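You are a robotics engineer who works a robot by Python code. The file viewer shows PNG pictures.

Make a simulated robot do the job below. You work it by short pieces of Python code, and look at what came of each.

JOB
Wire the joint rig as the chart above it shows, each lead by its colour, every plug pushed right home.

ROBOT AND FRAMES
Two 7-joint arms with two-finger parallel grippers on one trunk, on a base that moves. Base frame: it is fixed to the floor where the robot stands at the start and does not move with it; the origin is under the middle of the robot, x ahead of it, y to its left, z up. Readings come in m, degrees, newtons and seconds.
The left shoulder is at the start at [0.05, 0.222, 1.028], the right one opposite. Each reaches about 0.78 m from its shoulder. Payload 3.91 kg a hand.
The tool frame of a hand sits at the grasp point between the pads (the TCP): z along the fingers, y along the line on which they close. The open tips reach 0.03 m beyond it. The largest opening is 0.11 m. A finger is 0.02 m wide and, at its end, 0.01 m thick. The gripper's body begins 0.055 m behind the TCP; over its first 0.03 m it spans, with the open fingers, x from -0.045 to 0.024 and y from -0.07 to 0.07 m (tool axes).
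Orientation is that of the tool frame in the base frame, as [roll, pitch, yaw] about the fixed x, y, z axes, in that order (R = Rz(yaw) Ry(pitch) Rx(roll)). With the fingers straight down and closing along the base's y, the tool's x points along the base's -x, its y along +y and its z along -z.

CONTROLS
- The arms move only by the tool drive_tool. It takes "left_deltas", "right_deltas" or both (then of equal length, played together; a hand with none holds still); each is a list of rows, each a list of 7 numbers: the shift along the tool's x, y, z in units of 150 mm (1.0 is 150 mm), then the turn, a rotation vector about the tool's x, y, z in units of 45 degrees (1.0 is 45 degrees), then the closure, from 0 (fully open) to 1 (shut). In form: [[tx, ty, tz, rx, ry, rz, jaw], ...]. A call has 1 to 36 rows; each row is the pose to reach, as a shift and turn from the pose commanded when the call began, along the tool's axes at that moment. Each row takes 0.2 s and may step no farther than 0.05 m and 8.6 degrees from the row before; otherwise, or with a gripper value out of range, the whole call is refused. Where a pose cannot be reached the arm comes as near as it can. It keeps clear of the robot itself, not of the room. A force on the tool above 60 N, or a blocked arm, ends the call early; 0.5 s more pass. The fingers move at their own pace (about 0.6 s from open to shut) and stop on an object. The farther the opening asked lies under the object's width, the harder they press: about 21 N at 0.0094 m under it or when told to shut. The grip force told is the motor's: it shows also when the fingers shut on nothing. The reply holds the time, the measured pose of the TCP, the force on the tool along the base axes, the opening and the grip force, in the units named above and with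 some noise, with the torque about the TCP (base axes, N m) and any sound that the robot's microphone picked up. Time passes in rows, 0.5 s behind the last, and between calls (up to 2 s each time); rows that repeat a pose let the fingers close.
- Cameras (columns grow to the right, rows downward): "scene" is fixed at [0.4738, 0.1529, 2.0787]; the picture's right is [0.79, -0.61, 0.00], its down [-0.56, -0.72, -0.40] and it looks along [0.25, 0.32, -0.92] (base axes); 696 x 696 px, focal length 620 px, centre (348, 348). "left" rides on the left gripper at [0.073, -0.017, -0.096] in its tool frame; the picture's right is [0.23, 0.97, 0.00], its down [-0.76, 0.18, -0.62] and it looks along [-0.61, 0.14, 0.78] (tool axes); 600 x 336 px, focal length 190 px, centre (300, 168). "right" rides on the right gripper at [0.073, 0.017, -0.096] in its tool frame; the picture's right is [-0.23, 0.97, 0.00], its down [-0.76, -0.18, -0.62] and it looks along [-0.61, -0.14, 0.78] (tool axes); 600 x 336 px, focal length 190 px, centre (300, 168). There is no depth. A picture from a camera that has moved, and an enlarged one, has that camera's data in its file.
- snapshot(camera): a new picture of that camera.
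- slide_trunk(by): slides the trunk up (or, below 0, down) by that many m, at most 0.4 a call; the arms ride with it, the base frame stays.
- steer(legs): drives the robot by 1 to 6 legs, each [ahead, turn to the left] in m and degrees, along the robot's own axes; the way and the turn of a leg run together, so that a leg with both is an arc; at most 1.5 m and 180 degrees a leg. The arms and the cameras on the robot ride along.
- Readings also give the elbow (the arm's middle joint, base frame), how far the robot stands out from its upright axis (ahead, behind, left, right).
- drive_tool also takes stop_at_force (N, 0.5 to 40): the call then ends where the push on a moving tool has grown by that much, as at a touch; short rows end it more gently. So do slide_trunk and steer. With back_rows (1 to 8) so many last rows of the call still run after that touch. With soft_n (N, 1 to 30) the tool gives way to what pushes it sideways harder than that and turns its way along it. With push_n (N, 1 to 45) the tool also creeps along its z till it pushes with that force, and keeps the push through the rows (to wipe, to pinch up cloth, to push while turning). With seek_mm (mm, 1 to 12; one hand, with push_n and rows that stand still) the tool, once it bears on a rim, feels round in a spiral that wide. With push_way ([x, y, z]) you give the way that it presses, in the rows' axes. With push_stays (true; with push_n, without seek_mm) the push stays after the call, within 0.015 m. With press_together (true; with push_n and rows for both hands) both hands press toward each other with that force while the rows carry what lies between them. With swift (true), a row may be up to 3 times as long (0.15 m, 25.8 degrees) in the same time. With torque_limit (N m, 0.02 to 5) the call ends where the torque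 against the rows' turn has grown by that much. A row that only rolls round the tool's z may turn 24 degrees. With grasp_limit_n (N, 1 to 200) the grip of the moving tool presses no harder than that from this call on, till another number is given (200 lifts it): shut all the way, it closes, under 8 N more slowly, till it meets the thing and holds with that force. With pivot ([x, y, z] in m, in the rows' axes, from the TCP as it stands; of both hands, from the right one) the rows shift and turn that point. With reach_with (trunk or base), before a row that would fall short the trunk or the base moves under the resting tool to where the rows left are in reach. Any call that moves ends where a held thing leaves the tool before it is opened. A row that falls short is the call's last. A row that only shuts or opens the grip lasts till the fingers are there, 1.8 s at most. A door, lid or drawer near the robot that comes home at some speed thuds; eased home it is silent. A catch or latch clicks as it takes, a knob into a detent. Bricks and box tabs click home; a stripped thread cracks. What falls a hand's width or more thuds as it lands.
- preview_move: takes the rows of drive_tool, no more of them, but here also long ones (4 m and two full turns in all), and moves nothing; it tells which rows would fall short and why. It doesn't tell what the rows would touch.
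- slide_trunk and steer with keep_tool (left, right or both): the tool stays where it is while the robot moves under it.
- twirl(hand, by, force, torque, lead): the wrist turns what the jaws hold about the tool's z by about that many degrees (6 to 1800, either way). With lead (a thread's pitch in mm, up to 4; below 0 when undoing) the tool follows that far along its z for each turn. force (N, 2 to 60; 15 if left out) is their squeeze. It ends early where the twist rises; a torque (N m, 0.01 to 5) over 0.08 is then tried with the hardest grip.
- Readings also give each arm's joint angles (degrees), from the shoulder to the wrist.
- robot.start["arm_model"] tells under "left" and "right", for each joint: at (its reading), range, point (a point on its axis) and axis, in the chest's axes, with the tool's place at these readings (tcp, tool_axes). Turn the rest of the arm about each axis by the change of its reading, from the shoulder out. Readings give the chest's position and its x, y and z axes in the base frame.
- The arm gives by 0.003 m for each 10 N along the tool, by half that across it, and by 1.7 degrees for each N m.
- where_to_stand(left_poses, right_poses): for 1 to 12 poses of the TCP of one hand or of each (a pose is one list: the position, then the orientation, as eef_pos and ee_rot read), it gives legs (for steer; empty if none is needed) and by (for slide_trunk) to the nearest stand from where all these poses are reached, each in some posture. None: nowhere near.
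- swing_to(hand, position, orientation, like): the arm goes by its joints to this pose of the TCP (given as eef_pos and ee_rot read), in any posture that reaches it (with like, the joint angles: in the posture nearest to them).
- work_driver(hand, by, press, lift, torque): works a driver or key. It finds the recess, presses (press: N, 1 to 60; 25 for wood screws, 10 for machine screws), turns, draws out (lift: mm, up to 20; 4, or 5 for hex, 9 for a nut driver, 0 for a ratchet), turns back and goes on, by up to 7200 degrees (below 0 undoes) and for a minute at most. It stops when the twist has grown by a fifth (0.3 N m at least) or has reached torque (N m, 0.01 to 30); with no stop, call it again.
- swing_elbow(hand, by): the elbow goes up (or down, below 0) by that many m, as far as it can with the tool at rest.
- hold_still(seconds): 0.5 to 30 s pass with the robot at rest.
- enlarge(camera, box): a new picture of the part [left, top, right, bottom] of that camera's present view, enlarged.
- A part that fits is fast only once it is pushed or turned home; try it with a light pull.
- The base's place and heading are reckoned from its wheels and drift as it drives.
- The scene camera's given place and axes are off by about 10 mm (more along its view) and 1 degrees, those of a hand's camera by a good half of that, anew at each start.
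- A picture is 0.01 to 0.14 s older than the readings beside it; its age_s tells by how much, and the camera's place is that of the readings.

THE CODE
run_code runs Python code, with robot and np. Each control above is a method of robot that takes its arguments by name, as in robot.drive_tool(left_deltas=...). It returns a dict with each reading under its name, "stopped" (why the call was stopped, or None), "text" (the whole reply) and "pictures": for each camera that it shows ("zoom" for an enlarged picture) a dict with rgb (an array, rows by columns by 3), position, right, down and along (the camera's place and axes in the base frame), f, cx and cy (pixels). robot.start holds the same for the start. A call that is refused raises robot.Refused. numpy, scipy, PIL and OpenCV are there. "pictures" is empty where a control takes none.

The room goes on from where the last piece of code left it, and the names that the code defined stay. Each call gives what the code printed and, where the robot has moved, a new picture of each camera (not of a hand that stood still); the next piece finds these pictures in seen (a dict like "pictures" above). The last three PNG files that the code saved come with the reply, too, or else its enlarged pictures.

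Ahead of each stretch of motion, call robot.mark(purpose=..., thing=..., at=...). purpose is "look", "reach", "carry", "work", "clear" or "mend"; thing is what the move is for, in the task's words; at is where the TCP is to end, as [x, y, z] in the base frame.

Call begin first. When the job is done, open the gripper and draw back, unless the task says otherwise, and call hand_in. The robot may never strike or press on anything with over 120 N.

Request:
begin()

```text
The code runs in /workdir/runs/start0.
t: 0.0
left_eef_pos: [0.2782, 0.3367, 1.1365]
left_ee_rot: [179.9, 0.0, -179.9]
left_wrist_force: [-0.5, -0.1, -0.5]
left_ft_torque: [-0.01, -0.02, 0.0]
left_opening: 0.1101
left_grip_force: 0.1
left_joint angles: [10.4, 129.3, 23.8, 103.8, 139.0, -108.0, 27.1]
left_elbow: [0.0305, 0.4457, 1.2247]
right_eef_pos: [0.3369, 0.0495, 1.2237]
right_ee_rot: [179.9, 0.0, 180.0]
right_wrist_force: [0.1, 0.4, 0.1]
right_ft_torque: [0.04, -0.03, 0.04]
right_opening: 0.1099
right_grip_force: 0.0
right_joint angles: [149.1, -7.1, -102.8, 46.6, 148.1, -115.2, 60.7]
right_elbow: [0.2036, -0.166, 1.2747]
trunk travel left (down, up): [-0.27, 0.213]
robot x, y, heading: [-0.0, 0.0015, -0.0]
stands out: [0.384, 0.293, 0.521, 0.293]
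chest position: [0.0008, -0.0001, 1.0269]
chest axes: [[1.0, 0.0, 0.0], [0.0, 1.0, 0.0], [0.0, 0.0, 1.0]]
at 0 s; pictures: scene, right, left
```

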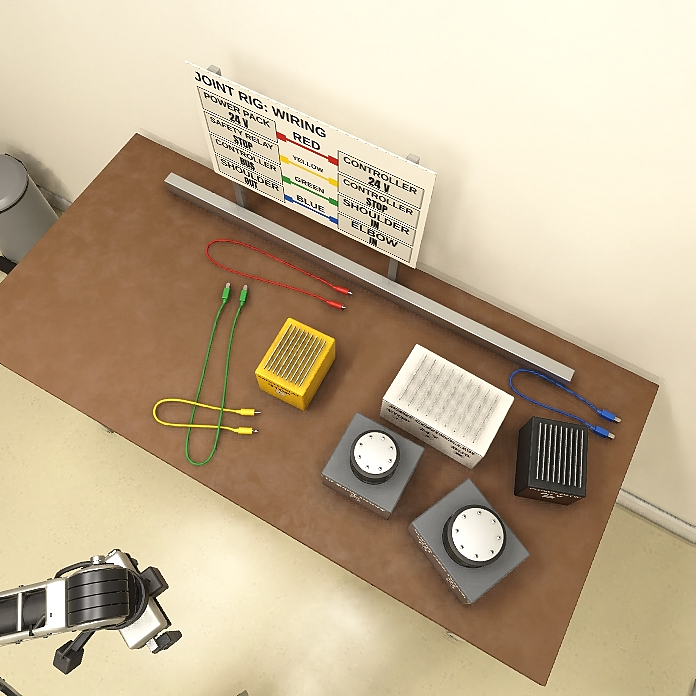

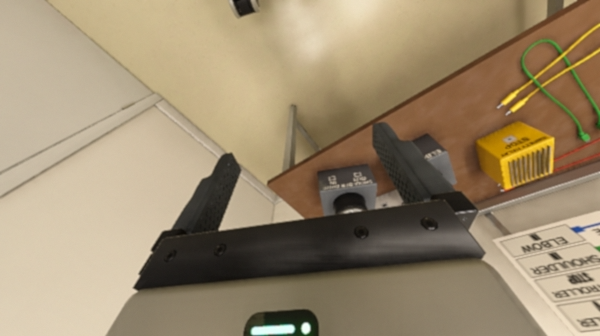

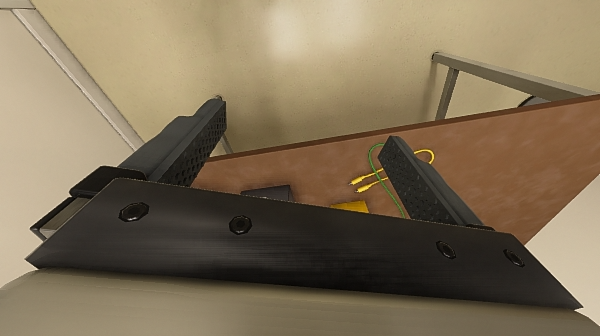

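```python
from PIL import Image
import json
print(robot.start.keys())
print(robot.start['arm_model'])
for k,v in robot.start['pictures'].items():
    print(k,{a:b for a,b in v.items() if a!='rgb'})
def sv(p,n):
    Image.fromarray(p['rgb'].astype(np.uint8)).save(n)
r=robot.enlarge(camera='scene',box=[180,50,450,290]); sv(r['pictures']['zoom'],'a.png')
r=robot.enlarge(camera='scene',box=[310,330,620,640]); sv(r['pictures']['zoom'],'b.png')
r=robot.enlarge(camera='scene',box=[130,230,380,480]); sv(r['pictures']['zoom'],'c.png')
print({a:b for a,b in r['pictures']['zoom'].items() if a!='rgb'}, r['pictures']['zoom']['rgb'].shape)
```

```text
dict_keys(['stopped', 'text', 't', 'left_eef_pos', 'left_ee_rot', 'left_wrist_force', 'left_ft_torque', 'left_opening', 'left_grip_force', 'left_joint angles', 'left_elbow', 'right_eef_pos', 'right_ee_rot', 'right_wrist_force', 'right_ft_torque', 'right_opening', 'right_grip_force', 'right_joint angles', 'right_elbow', 'trunk travel left (down, up)', 'robot x, y, heading', 'stands out', 'chest position', 'chest axes', 'pictures', 'arm_model'])
{'left': {'at': [10.37, 129.29, 23.83, 103.79, 139.01, -108.05, 27.13], 'range': [[-66.0, 170.0], [-23.0, 147.0], [-147.0, 147.0], [2.0, 144.0], [-164.0, 164.0], [-115.0, 115.0], [-172.0, 172.0]], 'point': [[0.05, 0.1578, 0.0], [0.05, 0.2222, 0.0], [0.0398, 0.2913, 0.0556], [0.0329, 0.4474, 0.1948], [0.1128, 0.4214, 0.2378], [0.2785, 0.3366, 0.2985], [0.2785, 0.3366, 0.2435]], 'axis': [[0.0, -1.0, 0.0], [0.9837, 0.0, 0.18], [0.114, -0.7739, -0.6229], [0.5248, 0.5793, -0.6237], [-0.8464, 0.4329, -0.3102], [-0.4554, -0.8903, 0.0002], [-0.0002, 0.0004, 1.0]], 'slides': [False, False, False, False, False, False, False], 'tcp': [0.2786, 0.3365, 0.1085], 'tool_axes': [[-1.0, -0.0007, -0.0002], [-0.0007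, 1.0, -0.0004], [0.0002, -0.0004, -1.0]]}, 'right': {'at': [149.08, -7.12, -102.85, 46.62, 148.14, -115.17, 60.66], 'range': [[-66.0, 170.0], [-23.0, 147.0], [-147.0, 147.0], [2.0, 144.0], [-164.0, 164.0], [-115.0, 115.0], [-172.0, 172.0]], 'point': [[0.05, -0.1578, 0.0], [0.05, -0.2222, 0.0], [0.0955, -0.2112, 0.076], [0.2043, -0.166, 0.249], [0.2509, -0.1049, 0.3036], [0.3378, 0.0495, 0.3871], [0.3378, 0.0496, 0.3321]], 'axis': [[0.0, -1.0, 0.0], [0.8579, 0.0, -0.5139], [0.5099, 0.1239, 0.8513], [-0.8506, 0.2206, 0.4774], [0.4437, 0.7882, 0.4264], [0.8714, -0.4906, 0.0002], [0.0007, 0.001, -1.0]], 'slides': [False, False, False, False, False, False, False], 'tcp': [0.3379, 0.0497, 0.1971], 'tool_axes': [[-1.0, 0.0007, -0.0007], [0.0007, 1.0, 0.001], [0.0007, 0.001, -1.0]]}}
scene {'position': array([0.4738, 0.1529, 2.0787]), 'right': array([ 0.7919, -0.6106,  0.    ]), 'down': array([-0.5587, -0.7246, -0.4035]), 'along': array([ 0.2464,  0.3195, -0.915 ]), 'f': 619.5, 'cx': 348.0, 'cy': 348.0, 'age_s': 0.055}
right {'position': array([0.2652, 0.0663, 1.3201]), 'right': array([0.2284, 0.9736, 0.0014]), 'down': array([ 0.7601, -0.1793,  0.6246]), 'along': array([ 0.6083, -0.1416, -0.7809]), 'f': 190.5, 'cx': 300.0, 'cy': 168.0, 'age_s': 0.034}
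left {'position': array([0.2061, 0.3196, 1.2316]), 'right': array([-2.288e-01,  9.735e-01,  7.000e-04]), 'down': array([0.7613, 0.1785, 0.6233]), 'along': array([ 0.6067,  0.1432, -0.782 ]), 'f': 190.5, 'cx': 300.0, 'cy': 168.0, 'age_s': 0.036}
{'position': array([0.4738, 0.1529, 2.0787]), 'right': array([ 0.7919, -0.6106,  0.    ]), 'down': array([-0.5587, -0.7246, -0.4035]), 'along': array([ 0.2464,  0.3195, -0.915 ]), 'f': 1724.7, 'cx': 606.9, 'cy': 328.5, 'age_s': 0.055} (696, 696, 3)
at 0 s; pictures: a.png, b.png, c.png
```

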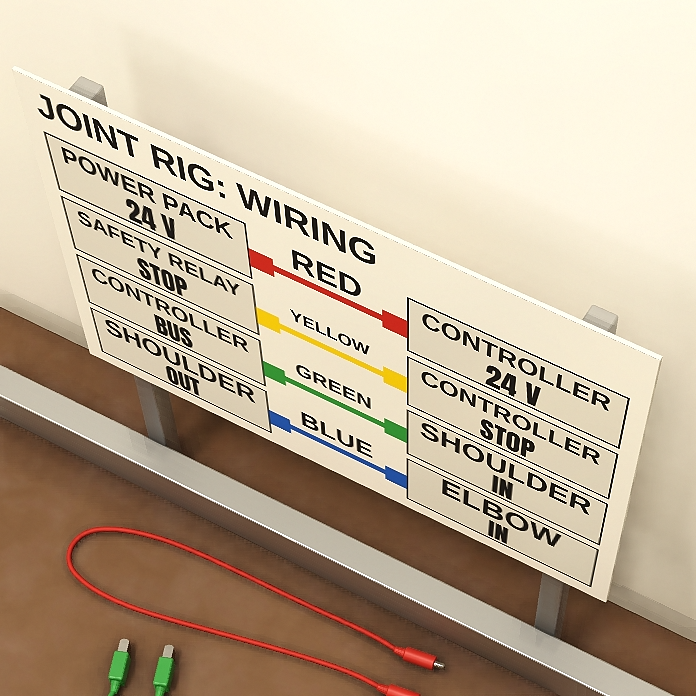

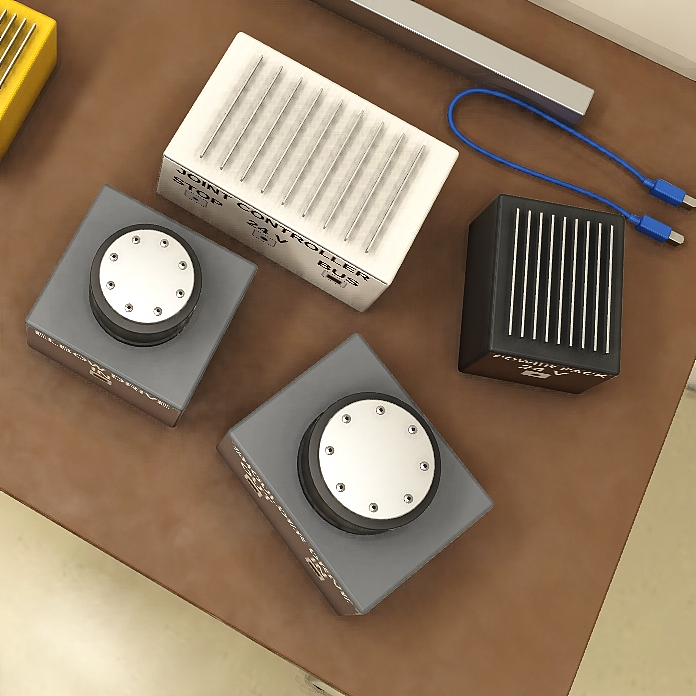

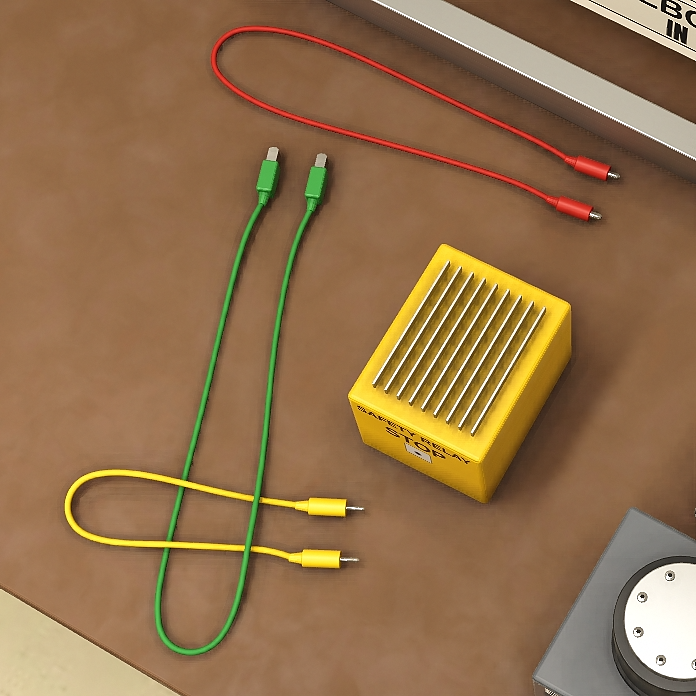

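```python
def enl(cam,box,n=None):
    p=robot.enlarge(camera=cam,box=box)['pictures']['zoom']
    if n: sv(p,n)
    return p
Z={}
Z['ctl']=enl('scene',[372,380,492,500],'a.png')
Z['sh']=enl('scene',[400,500,520,620],'b.png')
Z['el']=enl('scene',[310,420,430,540],'c.png')
```

```text
at 0 s; pictures: a.png, b.png, c.png
```

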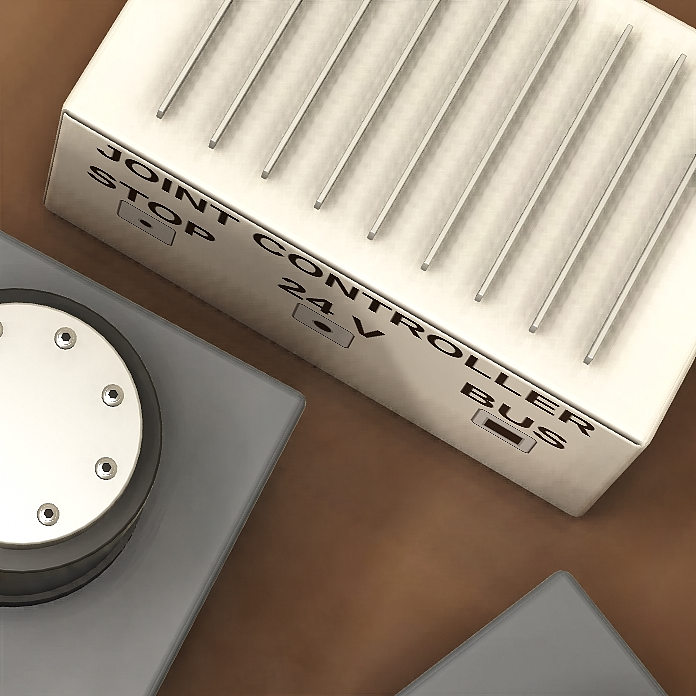

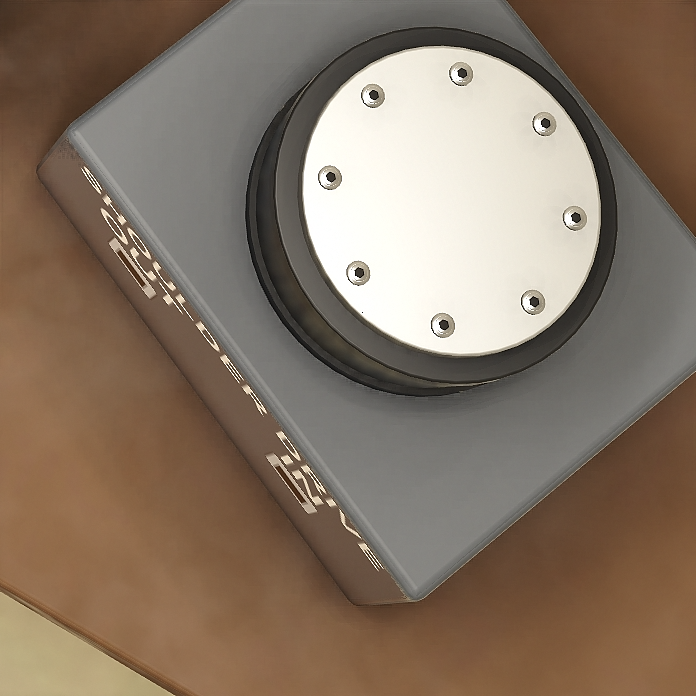

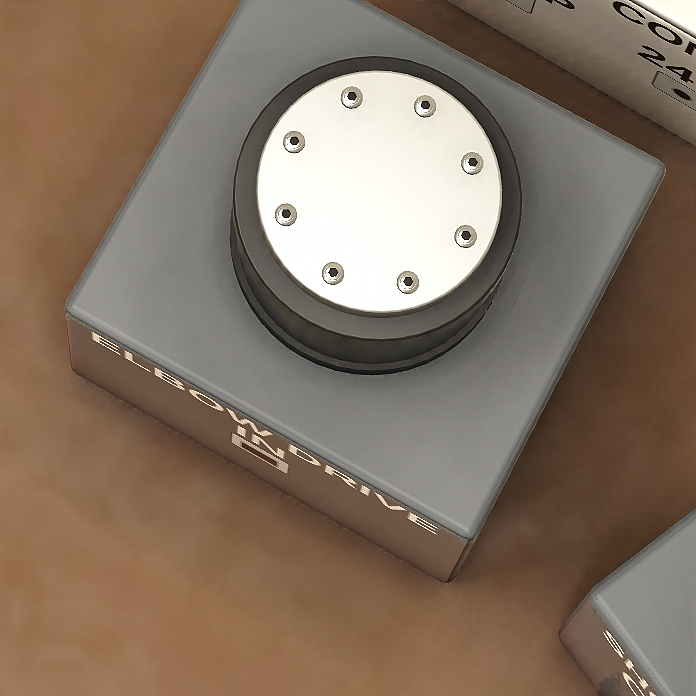

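```python
Z['gp']=enl('scene',[205,265,265,325],'a.png')
Z['bp']=enl('scene',[570,390,630,450],'b.png')
Z['r1']=enl('right',[300,100,600,268],'c.png')
```

```text
at 0 s; pictures: a.png, b.png, c.png
```

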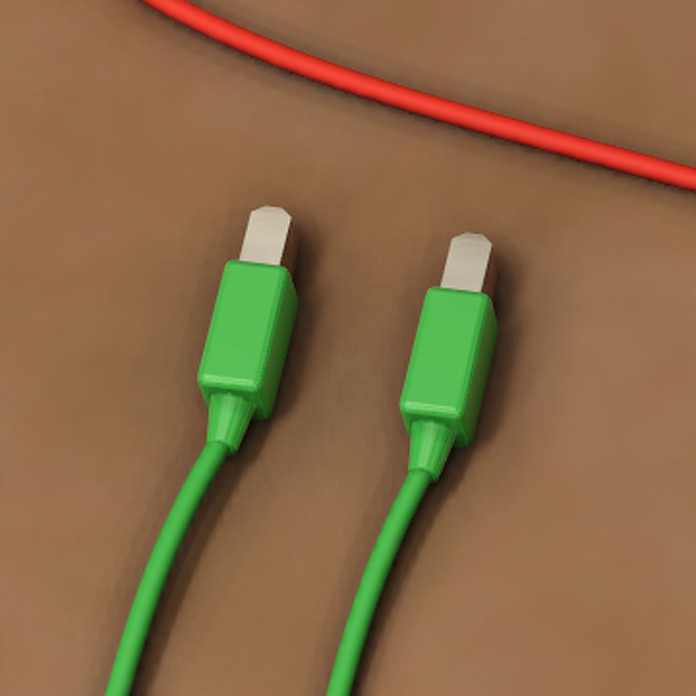

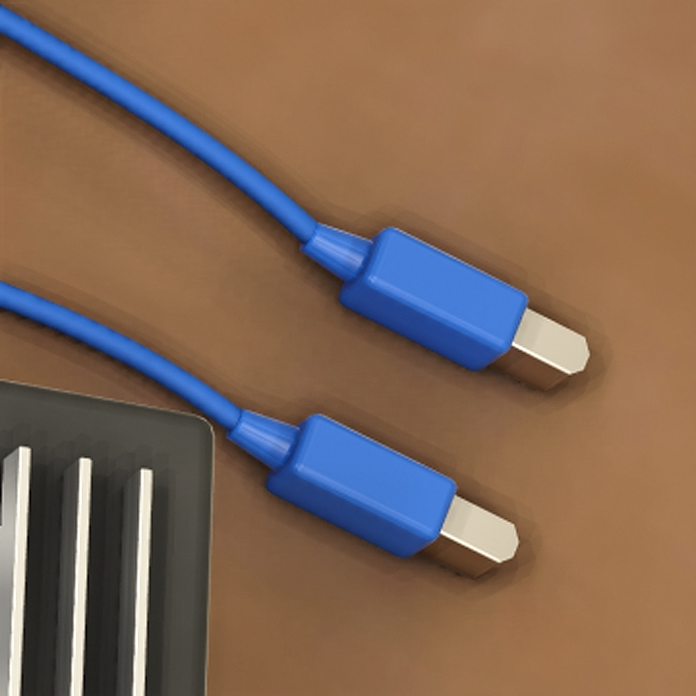

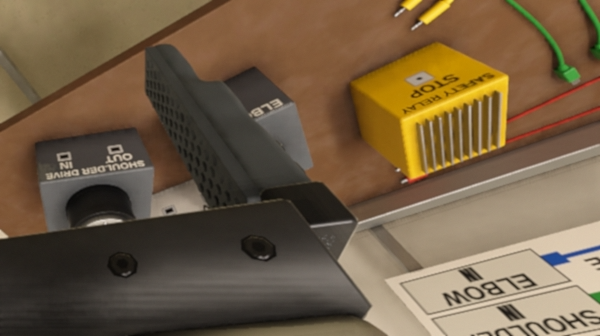

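```python
from scipy.spatial.transform import Rotation as Rot
def ray(p,u,v):
    d=p['along']+p['right']*(u-p['cx'])/p['f']+p['down']*(v-p['cy'])/p['f']
    return np.array(p['position']),d/np.linalg.norm(d)
def onz(p,u,v,z):
    o,d=ray(p,u,v); return o+d*(z-o[2])/d[2]
def proj(p,X):
    X=np.asarray(X)-p['position']; z=X@p['along']
    return np.stack([p['cx']+p['f']*(X@p['right'])/z,p['cy']+p['f']*(X@p['down'])/z],-1)
def tri(*obs):
    A=np.zeros((3,3));b=np.zeros(3);rs=[]
    for p,u,v in obs:
        o,d=ray(p,u,v);M=np.eye(3)-np.outer(d,d);A+=M;b+=M@o;rs.append((o,M))
    X=np.linalg.solve(A,b)
    return X,[np.linalg.norm(M@(X-o)) for o,M in rs]
np.set_printoptions(precision=4,suppress=True,linewidth=160)
Z['r2']=enl('right',[460,50,600,200],'a.png')
Z['l2']=enl('left',[320,130,440,220],'b.png')
Z['s2']=enl('scene',[225,310,345,440],'c.png')
for k in ['r2','l2','s2']: print(Z[k]['rgb'].shape)
```

```text
(336, 600, 3)
(336, 600, 3)
(696, 696, 3)
at 0 s; pictures: a.png, b.png, c.png
```

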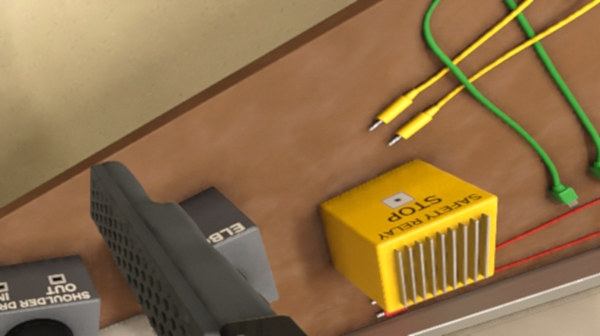

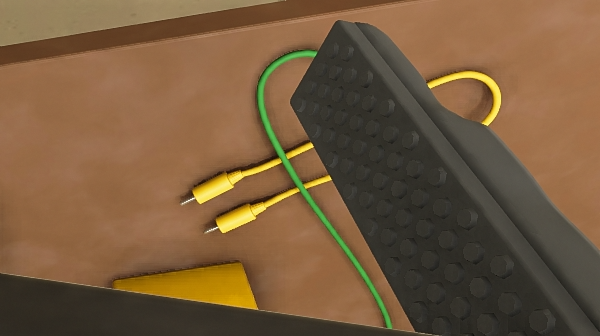

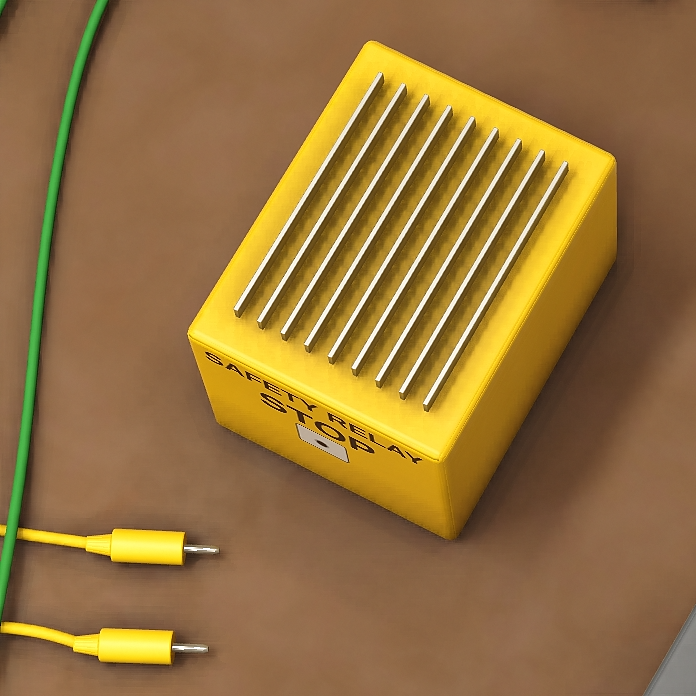

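```python
s2,l2,r2=Z['s2'],Z['l2'],Z['r2']
print('tipA',tri((s2,208,649),(l2,181,204),(r2,369,130)))
print('tipB',tri((s2,219,550),(l2,205,232),(r2,389,145)))
print('tipA sl',tri((s2,208,649),(l2,181,204)),tri((s2,208,649),(r2,369,130)),tri((l2,181,204),(r2,369,130)))
print('sock',tri((s2,322,443),(r2,398,200)))
print('top front left',tri((s2,189,334),(r2,497,197)))
print('top front right',tri((s2,442,461),(r2,378,246)))
print('bottom front right',tri((s2,451,540),(r2,321,205),(l2,113,281)))
print('bottom front left',tri((s2,217,421),(r2,417,160),(l2,241,262)))
```

```text
tipA (array([0.5596, 0.5474, 0.8202]), [np.float64(0.013802625204210698), np.float64(0.0048787616105526455), np.float64(0.018134857257627063)])
tipB (array([0.5859, 0.5787, 0.82  ]), [np.float64(0.013486886193588928), np.float64(0.005573795540775133), np.float64(0.018511723978835225)])
tipA sl (array([0.549 , 0.5495, 0.8261]), [np.float64(0.004004347643360393), np.float64(0.004004347643360258)]) (array([0.559 , 0.5411, 0.8304]), [np.float64(0.015610647562634156), np.float64(0.01561064756263433)]) (array([0.6002, 0.5786, 0.7722]), [np.float64(0.004506352293461497), np.float64(0.0045063522934613845)])
sock (array([0.6363, 0.5674, 0.8749]), [np.float64(0.01521127867452781), np.float64(0.01521127867452765)])
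top front left (array([0.6165, 0.6176, 0.9214]), [np.float64(0.01504426273328448), np.float64(0.01504426273328421)])
top front right (array([0.6598, 0.5181, 0.9232]), [np.float64(0.013997743748200573), np.float64(0.013997743748200673)])
bottom front right (array([0.6598, 0.5242, 0.8218]), [np.float64(0.01341635247121521), np.float64(0.017866838469043404), np.float64(0.005284665003061493)])
bottom front left (array([0.6168, 0.6252, 0.8171]), [np.float64(0.01397383886108414), np.float64(0.020067725715043973), np.float64(0.006614092851509404)])
at 0 s; pictures: none, as the robot has not moved
```

```python
import cv2
S0=robot.snapshot(camera='scene')['pictures']['scene']
def ortho(p,z,x0,x1,y0,y1,res=0.001):
    xs=np.arange(x1,x0,-res); ys=np.arange(y1,y0,-res)
    X,Y=np.meshgrid(xs,ys,indexing='ij')
    P=np.stack([X,Y,np.full_like(X,z)],-1)
    uv=proj(p,P).astype(np.float32)
    im=cv2.remap(p['rgb'].astype(np.uint8),uv[...,0]-0.5,uv[...,1]-0.5,cv2.INTER_CUBIC)
    im=im.copy()
    for x in np.arange(np.ceil(x0*10)/10,x1,0.1):
        r=int((x1-x)/res); cv2.line(im,(0,r),(im.shape[1],r),(0,255,255),1); cv2.putText(im,'%.1f'%x,(2,r-2),0,0.45,(0,0,255),1)
    for y in np.arange(np.ceil(y0*10)/10,y1,0.1):
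        c=int((y1-y)/res); cv2.line(im,(c,0),(c,im.shape[0]),(0,255,255),1); cv2.putText(im,'%.1f'%y,(c+2,12),0,0.45,(0,0,255),1)
    return im
Image.fromarray(ortho(S0,0.815,0.2,1.3,-0.3,1.3,0.0013)).save('a.png')
for n,(u,v) in dict(fl=(0,362),fr=(545,685),br=(659,384),bl=(137,133)).items(): print(n,onz(S0,u,v,0.815))
```

```text
fl [0.1852 1.0365 0.815 ]
fr [ 0.6902 -0.1466  0.815 ]
br [1.2972 0.1137 0.815 ]
bl [0.752  1.4231 0.815 ]
at 0 s; pictures: a.png
```

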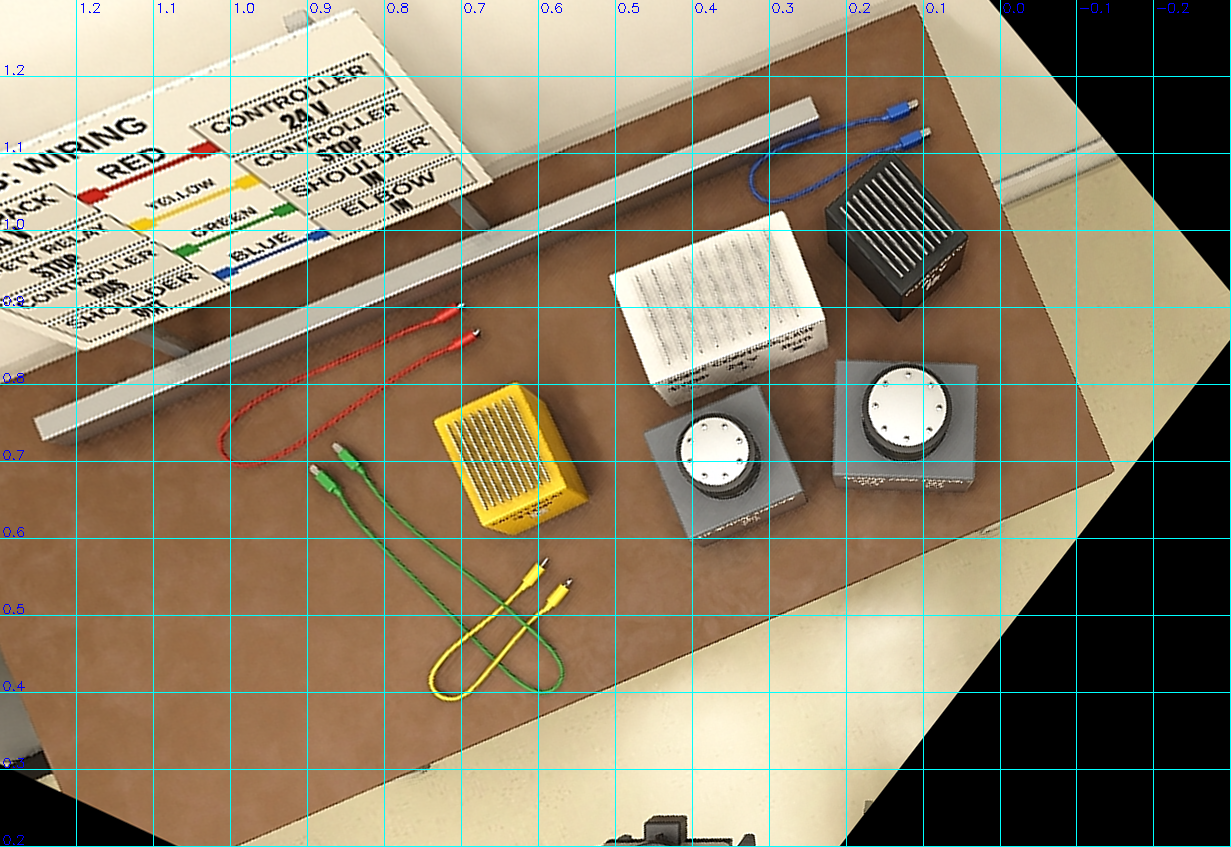

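```python
Z['pp']=enl('scene',[495,400,615,520],'a.png')
ZT=0.815
def vert(p,top,bot,zt=ZT):
    B=onz(p,*bot,zt); o,d=ray(p,*top)
    t=((B[:2]-o[:2])@d[:2])/(d[:2]@d[:2]); T=o+t*d
    return B,T
def onface(p,uv,A,B):
    e=(B-A)[:2]; n=np.array([-e[1],e[0],0]); n/=np.linalg.norm(n)
    o,d=ray(p,*uv); return o+d*((A-o)@n)/(d@n), n
for nm,p,tl,bl,tr,br,socks in [('ctl',Z['ctl'],(63,110),(45,207),(645,445),(578,517),[(146,223),(323,326),(504,432)]),
  ('el',Z['el'],(66,310),(72,372),(473,540),(450,582),[(259,453)]),
  ('sh',Z['sh'],(70,130),(37,172),(418,600),(357,604),[(133,268),(291,484)]),
  ('rel',Z['s2'],(189,334),(217,421),(442,461),(451,540),[(322,443)])]:
    B1,T1=vert(p,tl,bl);B2,T2=vert(p,tr,br)
    print(nm,B1,T1,B2,T2,'w',np.linalg.norm(B1-B2))
    for s in socks:
        X,n=onface(p,s,B1,B2); print('   ',X,n,np.degrees(np.arctan2(n[1],n[0])))
```

```text
ctl [0.7715 0.4283 0.815 ] [0.7722 0.4276 0.9239] [0.8492 0.224  0.815 ] [0.8495 0.222  0.9255] w 0.2185531447038985
    [0.7853 0.392  0.8606] [0.9348 0.3553 0.    ] 20.809312325729138
    [0.8106 0.3256 0.86  ] [0.9348 0.3553 0.    ] 20.809312325729138
    [0.8358 0.259  0.8588] [0.9348 0.3553 0.    ] 20.809312325729138
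el [0.5883 0.3864 0.815 ] [0.5899 0.3856 0.913 ] [0.648 0.25  0.815] [0.6489 0.2483 0.91  ] w 0.14896115107510563
    [0.618  0.3186 0.8573] [0.9162 0.4007 0.    ] 23.62140422962193
sh [0.666  0.2134 0.815 ] [0.6665 0.2119 0.9195] [0.6613 0.0454 0.815 ] [0.6606 0.0442 0.9216] w 0.16806617867465956
    [0.6648 0.169  0.8584] [ 0.9996 -0.028   0.    ] -1.6037551184508554
    [0.6625 0.088  0.8542] [ 0.9996 -0.028   0.    ] -1.6037551184508554
rel [0.6053 0.6337 0.815 ] [0.6068 0.6332 0.9092] [0.6506 0.5351 0.815 ] [0.6531 0.5339 0.9081] w 0.10853251182897547
    [0.6279 0.5844 0.859 ] [0.9084 0.418  0.    ] 24.708539651198755
at 0 s; pictures: a.png
```

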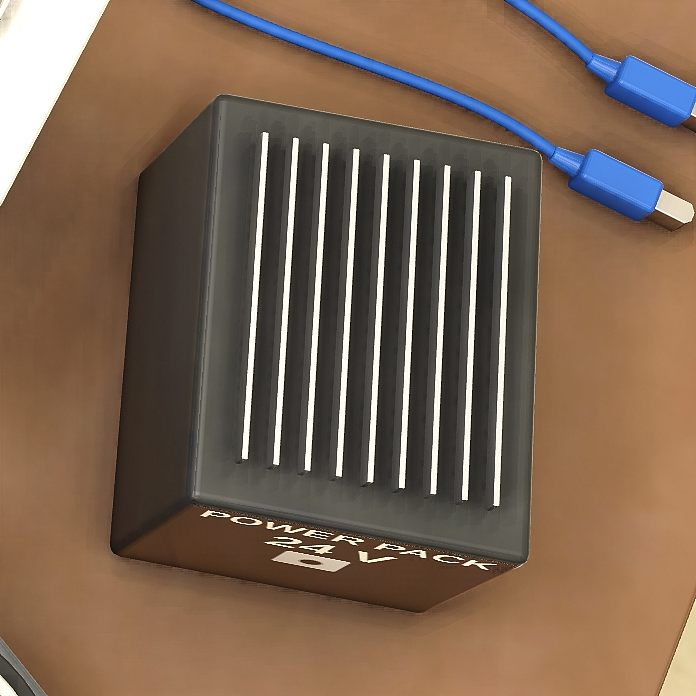

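```python
p=Z['pp']
B1,T1=vert(p,(190,500),(110,553));B2,T2=vert(p,(528,563),(425,612)); print(B1,T1,B2,T2); print(onface(p,(311,562),B1,B2))
print('pp top',[onz(p,*uv,0.915) for uv in [(190,500),(528,563),(543,150),(220,95)]])
Z['b']=enl('scene',[310,330,620,640])
p=Z['b']
print('el top',[onz(p,*uv,0.911) for uv in [(26,321),(182,412),(258,266),(106,184)]])
print('sh top',[onz(p,*uv,0.92) for uv in [(229,433),(361,614),(494,506),(358,333)]])
print('ctl top',[onz(p,*uv,0.924) for uv in [(163,155),(389,285),(459,152),(242,31)]])
print('rel top',[onz(Z['s2'],*uv,0.909) for uv in [(189,334),(442,461),(617,158),(372,40)]])
# motor top heights guess
for z in (0.94,0.95,0.96): print(z,onz(Z['el'],379,190,z),onz(Z['sh'],452,199,z))
zc=ZT+0.007
print('green',[onz(Z['gp'],*uv,ZT+0.014) for uv in [(270,207),(258,263),(227,385),(471,233),(461,290),(432,413)]])
print('green w',np.linalg.norm(onz(Z['gp'],228,262,ZT+0.014)-onz(Z['gp'],290,268,ZT+0.014)),np.linalg.norm(onz(Z['gp'],246,220,ZT+0.012)-onz(Z['gp'],291,222,ZT+0.012)))
print('blue',[onz(Z['bp'],*uv,ZT+0.014) for uv in [(588,357),(520,322),(378,255),(518,545),(448,508),(305,442)]])
print('yellow',[onz(Z['s2'],*uv,zc) for uv in [(219,550),(185,548),(111,545),(208,649),(173,647),(99,645)]])
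Z['rp']=enl('scene',[310,270,370,330],'a.png')
Z['yp']=enl('scene',[215,390,275,450],'b.png')
Z['cr']=enl('scene',[140,370,260,490],'c.png')
```

```text
[0.8809 0.1324 0.815 ] [0.8808 0.1305 0.9152] [0.9531 0.0513 0.815 ] [0.9528 0.0499 0.9141]
(array([0.9189, 0.0896, 0.8565]), array([0.7471, 0.6647, 0.    ]))
pp top [array([0.8808, 0.1305, 0.915 ]), array([0.9524, 0.05  , 0.915 ]), array([1.0567, 0.1424, 0.915 ]), array([0.9845, 0.2223, 0.915 ])]
el top [array([0.5909, 0.3865, 0.911 ]), array([0.6476, 0.2482, 0.911 ]), array([0.7764, 0.3032, 0.911 ]), array([0.7185, 0.4405, 0.911 ])]
sh top [array([0.6658, 0.2113, 0.92  ]), array([0.6591, 0.0454, 0.92  ]), array([0.7961, 0.0398, 0.92  ]), array([0.8031, 0.2078, 0.92  ])]
ctl top [array([0.7717, 0.4277, 0.924 ]), array([0.8498, 0.2217, 0.924 ]), array([0.9788, 0.2715, 0.924 ]), array([0.9034, 0.4764, 0.924 ])]
rel top [array([0.6069, 0.6333, 0.909 ]), array([0.6529, 0.5336, 0.909 ]), array([0.7796, 0.5927, 0.909 ]), array([0.734 , 0.6924, 0.909 ])]
0.94 [0.6902 0.3498 0.94  ] [0.7424 0.1238 0.94  ]
0.95 [0.6883 0.3481 0.95  ] [0.74   0.1241 0.95  ]
0.96 [0.6864 0.3463 0.96  ] [0.7377 0.1243 0.96  ]
green [array([0.6917, 0.8886, 0.829 ]), array([0.6828, 0.8794, 0.829 ]), array([0.6629, 0.8601, 0.829 ]), array([0.7201, 0.8593, 0.829 ]), array([0.7113, 0.8497, 0.829 ]), array([0.6914, 0.8302, 0.829 ])]
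green w 0.012491534311262539 0.009021762143182727
blue [array([1.1612, 0.1082, 0.829 ]), array([1.1564, 0.1203, 0.829 ]), array([1.1454, 0.1447, 0.829 ]), array([1.125, 0.092, 0.829]), array([1.1202, 0.1043, 0.829 ]), array([1.1089, 0.1285, 0.829 ])]
yellow [array([0.5745, 0.5857, 0.822 ]), array([0.5643, 0.5946, 0.822 ]), array([0.5418, 0.6135, 0.822 ]), array([0.5482, 0.5549, 0.822 ]), array([0.5378, 0.5639, 0.822 ]), array([0.5153, 0.5822, 0.822 ])]
at 0 s; pictures: a.png, b.png, c.png
```

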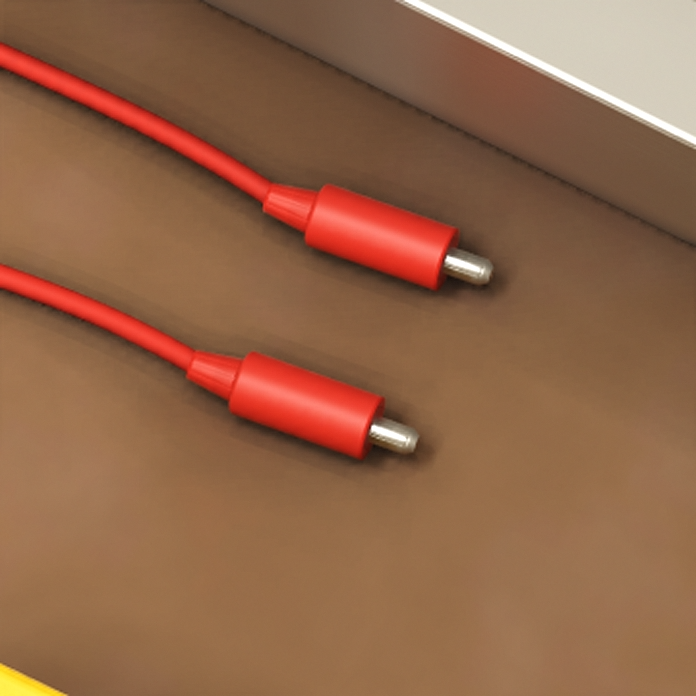

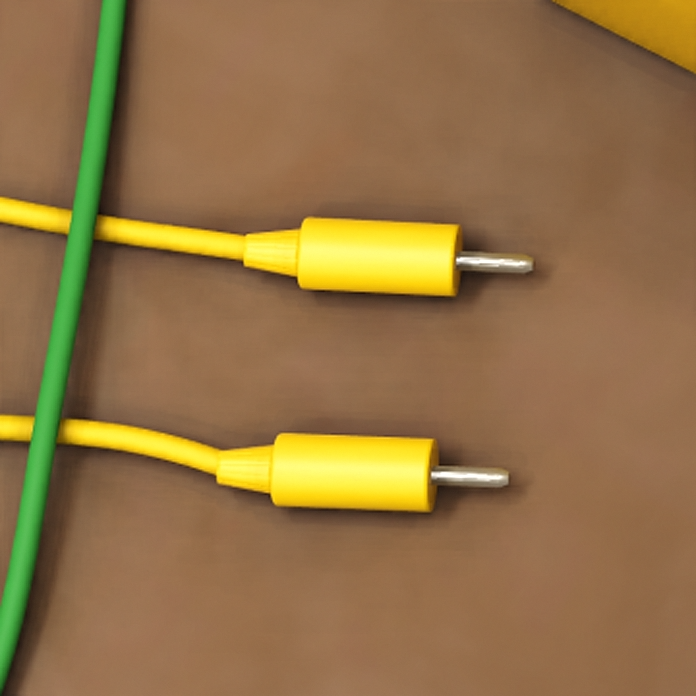

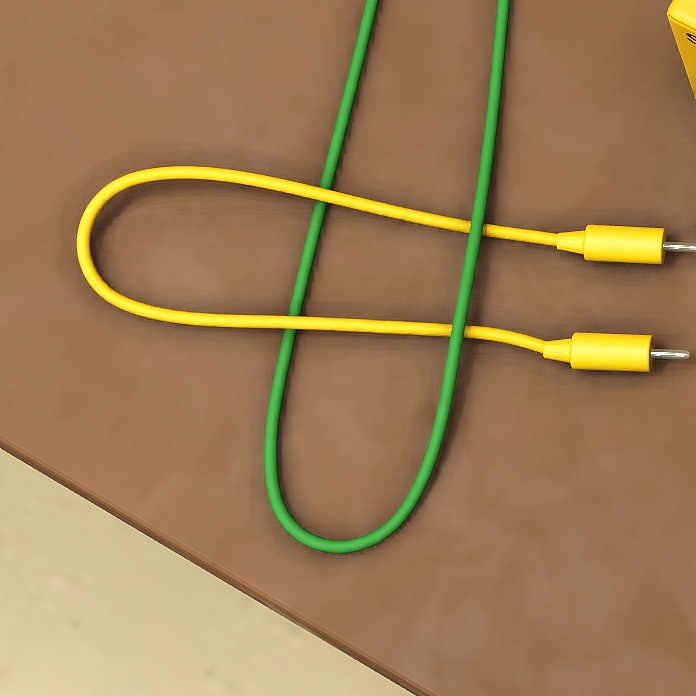

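```python
TA=np.radians(23.1)
NV=np.array([np.cos(TA),np.sin(TA),0]);TV=np.array([-np.sin(TA),np.cos(TA),0]);UP=np.array([0,0,1.])
def nt(X): X=np.asarray(X); return np.array([X@NV,X@TV,X[2]])
def xyz(n,t,z): return n*NV+t*TV+z*UP
def toolR(yaw,tilt):
    # plug points along 'yaw' (deg, base); fingers lean toward the plug tip by tilt; camera behind
    a=np.array([np.cos(np.radians(yaw)),np.sin(np.radians(yaw)),0]); th=np.radians(tilt)
    z=a*np.sin(th)-UP*np.cos(th); x=-a*np.cos(th)-UP*np.sin(th); y=np.cross(z,x)
    return np.stack([x,y,z],1)
def rpy(R): return list(Rot.from_matrix(R).as_euler('xyz',degrees=True))
def pose(P,R): return [float(v) for v in list(P)+rpy(R)]
P0=robot.start['pictures']
print('feet',nt(onz(S0,110,431,0.0)),nt(onz(S0,450,637,0.0)),nt(onz(P0['left'],435,58,0)),nt(onz(P0['left'],600,100,0)),nt(onz(P0['right'],293,106,0)))
print('wheel',onz(P0['right'],245,10,0.03))
rp=[onz(Z['rp'],*uv,ZT+0.007) for uv in [(493,273),(448,261),(315,215),(419,441),(373,430),(240,381)]]
print([nt(x) for x in rp])
print(robot.where_to_stand(right_poses=[pose([1.151,0.1325,0.845],toolR(-66,15))]))
print(robot.where_to_stand(left_poses=[pose(rp[1]+[0,0,0.025],toolR(-72,15))]))
print(robot.where_to_stand(left_poses=[pose(rp[1]+[0,0,0.025],toolR(-72,15))],right_poses=[pose([1.151,0.1325,0.845],toolR(-66,15))]))
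enl('left',[380,0,600,140],'a.png');enl('right',[180,0,400,200],'b.png');enl('scene',[0,500,300,696],'c.png');
```

```text
feet [0.6186 0.9681 0.    ] [ 0.6091 -0.3375  0.    ] [0.6289 0.9355 0.    ] [1.0629 2.0459 0.    ] [ 0.6422 -0.3754  0.    ]
wheel [ 0.1778 -0.2057  0.03  ]
[array([1.1041, 0.2837, 0.822 ]), array([1.1021, 0.2928, 0.822 ]), array([1.0982, 0.3211, 0.822 ]), array([1.0641, 0.2781, 0.822 ]), array([1.0618, 0.2872, 0.822 ]), array([1.0585, 0.3155, 0.822 ])]
{'stopped': None, 'text': 'legs: [[0.0, 11.3], [0.3824, 0.0], [0.0, 78.7]]\nby: 0.0', 'legs': [[0.0, 11.3], [0.3824, 0.0], [0.0, 78.7]], 'by': 0.0, 'pictures': {}}
{'stopped': None, 'text': 'legs: [[0.0, 51.3], [0.4802, 0.0], [0.0, -81.3]]\nby: -0.1', 'legs': [[0.0, 51.3], [0.4802, 0.0], [0.0, -81.3]], 'by': -0.1, 'pictures': {}}
{'stopped': None, 'text': 'legs: None\nby: None', 'legs': None, 'by': None, 'pictures': {}}
at 0 s; pictures: scene, a.png, b.png, c.png
```

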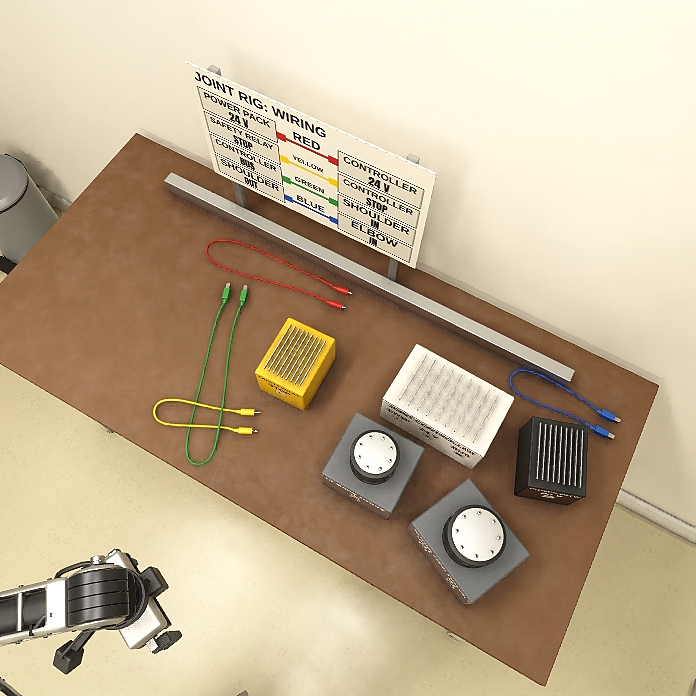

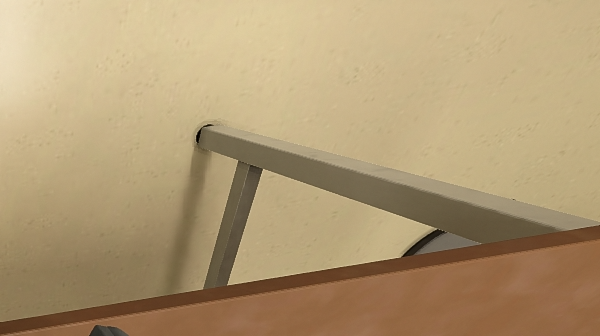

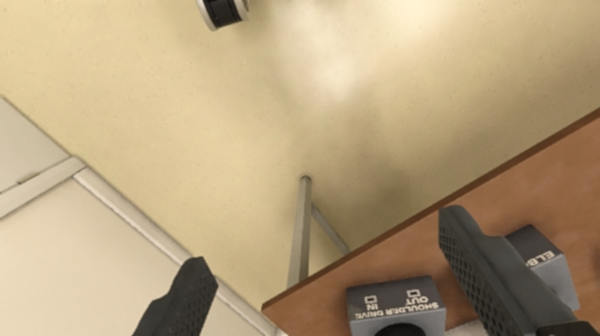

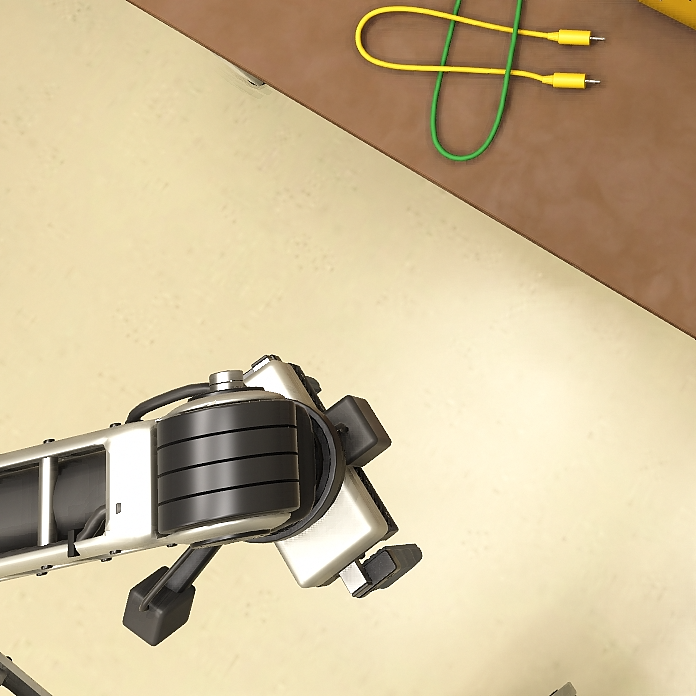

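```python
from scipy.optimize import least_squares
AM=robot.start['arm_model']
def rodr(a,th):
    K=np.array([[0,-a[2],a[1]],[a[2],0,-a[0]],[-a[1],a[0],0]]);return np.eye(3)+np.sin(th)*K+(1-np.cos(th))*K@K
def fk(h,q):
    m=AM[h];R=np.eye(3);t=np.zeros(3);pts=[]
    for i in range(7):
        a=np.array(m['axis'][i]);a=a/np.linalg.norm(a);p=np.array(m['point'][i])
        pts.append(R@p+t)
        Ri=rodr(a,np.radians(q[i]-m['at'][i]));t=t+R@(p-Ri@p);R=R@Ri
    return R@np.array(m['tcp'])+t,R@np.array(m['tool_axes']).T,pts
def Rz(d): return Rot.from_euler('z',d,degrees=True).as_matrix()
def ik(h,P,R,stand,q0=None,tries=6):
    # stand=(n,t,heading rel. table,chest z)
    C=xyz(stand[0],stand[1],stand[3]);Rc=Rz(stand[2]+23.1)
    Pc=Rc.T@(np.asarray(P)-C);Rr=Rc.T@R
    rg=np.array(AM[h]['range']);mid=rg.mean(1);half=(rg[:,1]-rg[:,0])/2
    def res(q):
        p,r,pts=fk(h,q)
        return np.r_[(p-Pc)*1000,Rot.from_matrix(r@Rr.T).as_rotvec()*300,0.6*((q-mid)/half)**5,10*max(0,1.04-stand[3]-pts[3][2])]
    best=None;rs=np.random.RandomState(0)
    for k in range(tries):
        s=np.array(q0 if (q0 is not None and k==0) else mid+half*rs.uniform(-.7,.7,7))
        o=least_squares(res,np.clip(s,rg[:,0]+.1,rg[:,1]-.1),bounds=(rg[:,0],rg[:,1]),max_nfev=60)
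        if best is None or o.cost<best.cost: best=o
    q=best.x;p,r,pts=fk(h,q)
    return q,np.linalg.norm(p-Pc)*1000,nt(C+Rc@pts[3])
def toolB(yaw,tilt): return toolR(yaw,tilt)@Rz(180)
def tcp_for(G,R,d=0.024): return np.asarray(G)-R[:,2]*d
def sockG(S,yaw,back=0.036): return np.array(S)-back*np.array([np.cos(np.radians(yaw)),np.sin(np.radians(yaw)),0])
tests=[('left','yA',[0.551,0.606,0.822],toolR(-41,20)),('left','rel',sockG([0.628,0.584,0.859],24.7),toolR(24.7,20)),
('left','yB_B',[0.524,0.575,0.822],toolB(-41,5)),('left','stop_B',sockG([0.785,0.392,0.86],20.8),toolB(20.8,5)),('left','stop_A',sockG([0.785,0.392,0.86],20.8),toolR(20.8,20)),
('left','g',[0.671,0.868,0.822],toolR(45,20)),('left','bus',sockG([0.836,0.259,0.859],20.8),toolR(20.8,15)),('left','shIN',sockG([0.6625,0.088,0.858],-1.6),toolR(-1.6,20)),
('right','motor',[0.683,0.344,0.96],toolR(23,0)),('right','shOUT',sockG([0.665,0.169,0.858],-1.6),toolR(-1.6,20)),('right','elIN',sockG([0.58,0.30,0.858],23),toolR(23,20)),
('left','pp',sockG([0.919,0.09,0.858],41.7),toolR(41.7,20))]
for stand in [(0.27,0.10,0,1.13)]:
    print(stand)
    for h,nm,G,R in tests:
        q,e,el=ik(h,tcp_for(G,R),R,stand,q0=AM[h]['at'],tries=4); print(h,nm,np.round(q),round(e,1),el)
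Z['lf']=enl('left',[130,60,450,240],'a.png');Z['rf']=enl('right',[150,90,470,270],'b.png')
```

```text
(0.27, 0.1, 0, 1.13)
left yA [ 56.  57. -65.  98. -98.  70. 151.] 0.0 [0.4703 0.5634 1.0395]
left rel [ 59.  43. -63. 106.  53. -89.  56.] 0.0 [0.521  0.5125 1.019 ]
left yB_B [ 78.  54. -93. 104. -99.  75. -13.] 0.0 [0.5085 0.5497 1.0895]
left stop_B [ 85. -11. -93.  35. -95.  81.  44.] 0.0 [0.607  0.2461 1.1018]
left stop_A [ 76.  -1. -81.  61.  56. -81.  60.] 0.0 [0.609  0.2988 1.0599]
left g [ 75.  19. -15.   8.  17. -62.   6.] 16.9 [0.5989 0.4132 1.0762]
left bus [ 82. -23. -90.  35.  70. -73.  58.] 35.7 [0.5833 0.1875 1.0911]
left shIN [ 72. -23. -90.  76.  53. -84.  74.] 24.1 [0.5735 0.1875 1.0489]
right motor [ 104.   17. -102.   79.  105.  -85.   60.] 0.0 [ 0.6028 -0.1905  1.1959]
right shOUT [  88.   50. -105.  132.   59.  -86.  111.] 0.0 [ 0.5263 -0.3374  1.1186]
right elIN [  91.   24. -107.  129.   61.  -83.  109.] 0.0 [ 0.5998 -0.2256  1.1283]
left pp [ 79. -23. -90.  49.  59. -67.  92.] 184.2 [0.5815 0.1875 1.0807]
at 0 s; pictures: a.png, b.png
```

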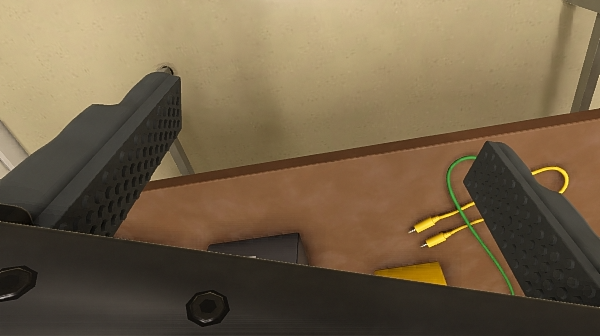

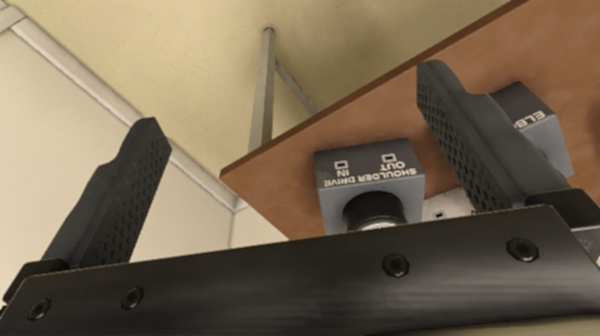

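```python
from PIL import ImageDraw
def Rof(r,h): return Rot.from_euler('xyz',r[h+'_ee_rot'],degrees=True).as_matrix()
def Pof(r,h): return np.array(r[h+'_eef_pos'])
st=robot.start
NOM={}
for h in ('left','right'):
    p=st['pictures'][h];R=Rof(st,h);P=Pof(st,h)
    NOM[h]=(R.T@(p['position']-P),R.T@np.stack([p['right'],p['down'],p['along']],1))
    print(h,NOM[h])
def over(p,pts,n,scale=2,lines=()):
    im=Image.fromarray(p['rgb'].astype(np.uint8)).resize((p['rgb'].shape[1]*scale,p['rgb'].shape[0]*scale),Image.BICUBIC);d=ImageDraw.Draw(im)
    for X in pts:
        u,v=proj(p,X)*scale; d.ellipse([u-3,v-3,u+3,v+3],outline=(255,0,255))
    for A,B in lines:
        a=proj(p,A)*scale;b=proj(p,B)*scale; d.line([*a,*b],fill=(0,255,255))
    im.save(n)
for h,k,n in (('left','lf','a.png'),('right','rf','b.png')):
    R=Rof(st,h);P=Pof(st,h)
    pts=[P+R@np.array([x,y,z]) for x in(-.01,.01) for y in(-.055,.055) for z in (0.03,0.0)]
    over(Z[k],pts,n)
```

```text
left (array([ 0.0721, -0.0168, -0.0951]), array([[ 0.2271, -0.7616, -0.6069],
       [ 0.9739,  0.1783,  0.1408],
       [ 0.001 , -0.623 ,  0.7822]]))
right (array([ 0.0717,  0.017 , -0.0964]), array([[-0.2284, -0.7601, -0.6083],
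       [ 0.9736, -0.1782, -0.143 ],
       [ 0.0003, -0.6249,  0.7807]]))
at 0 s; pictures: a.png, b.png
```

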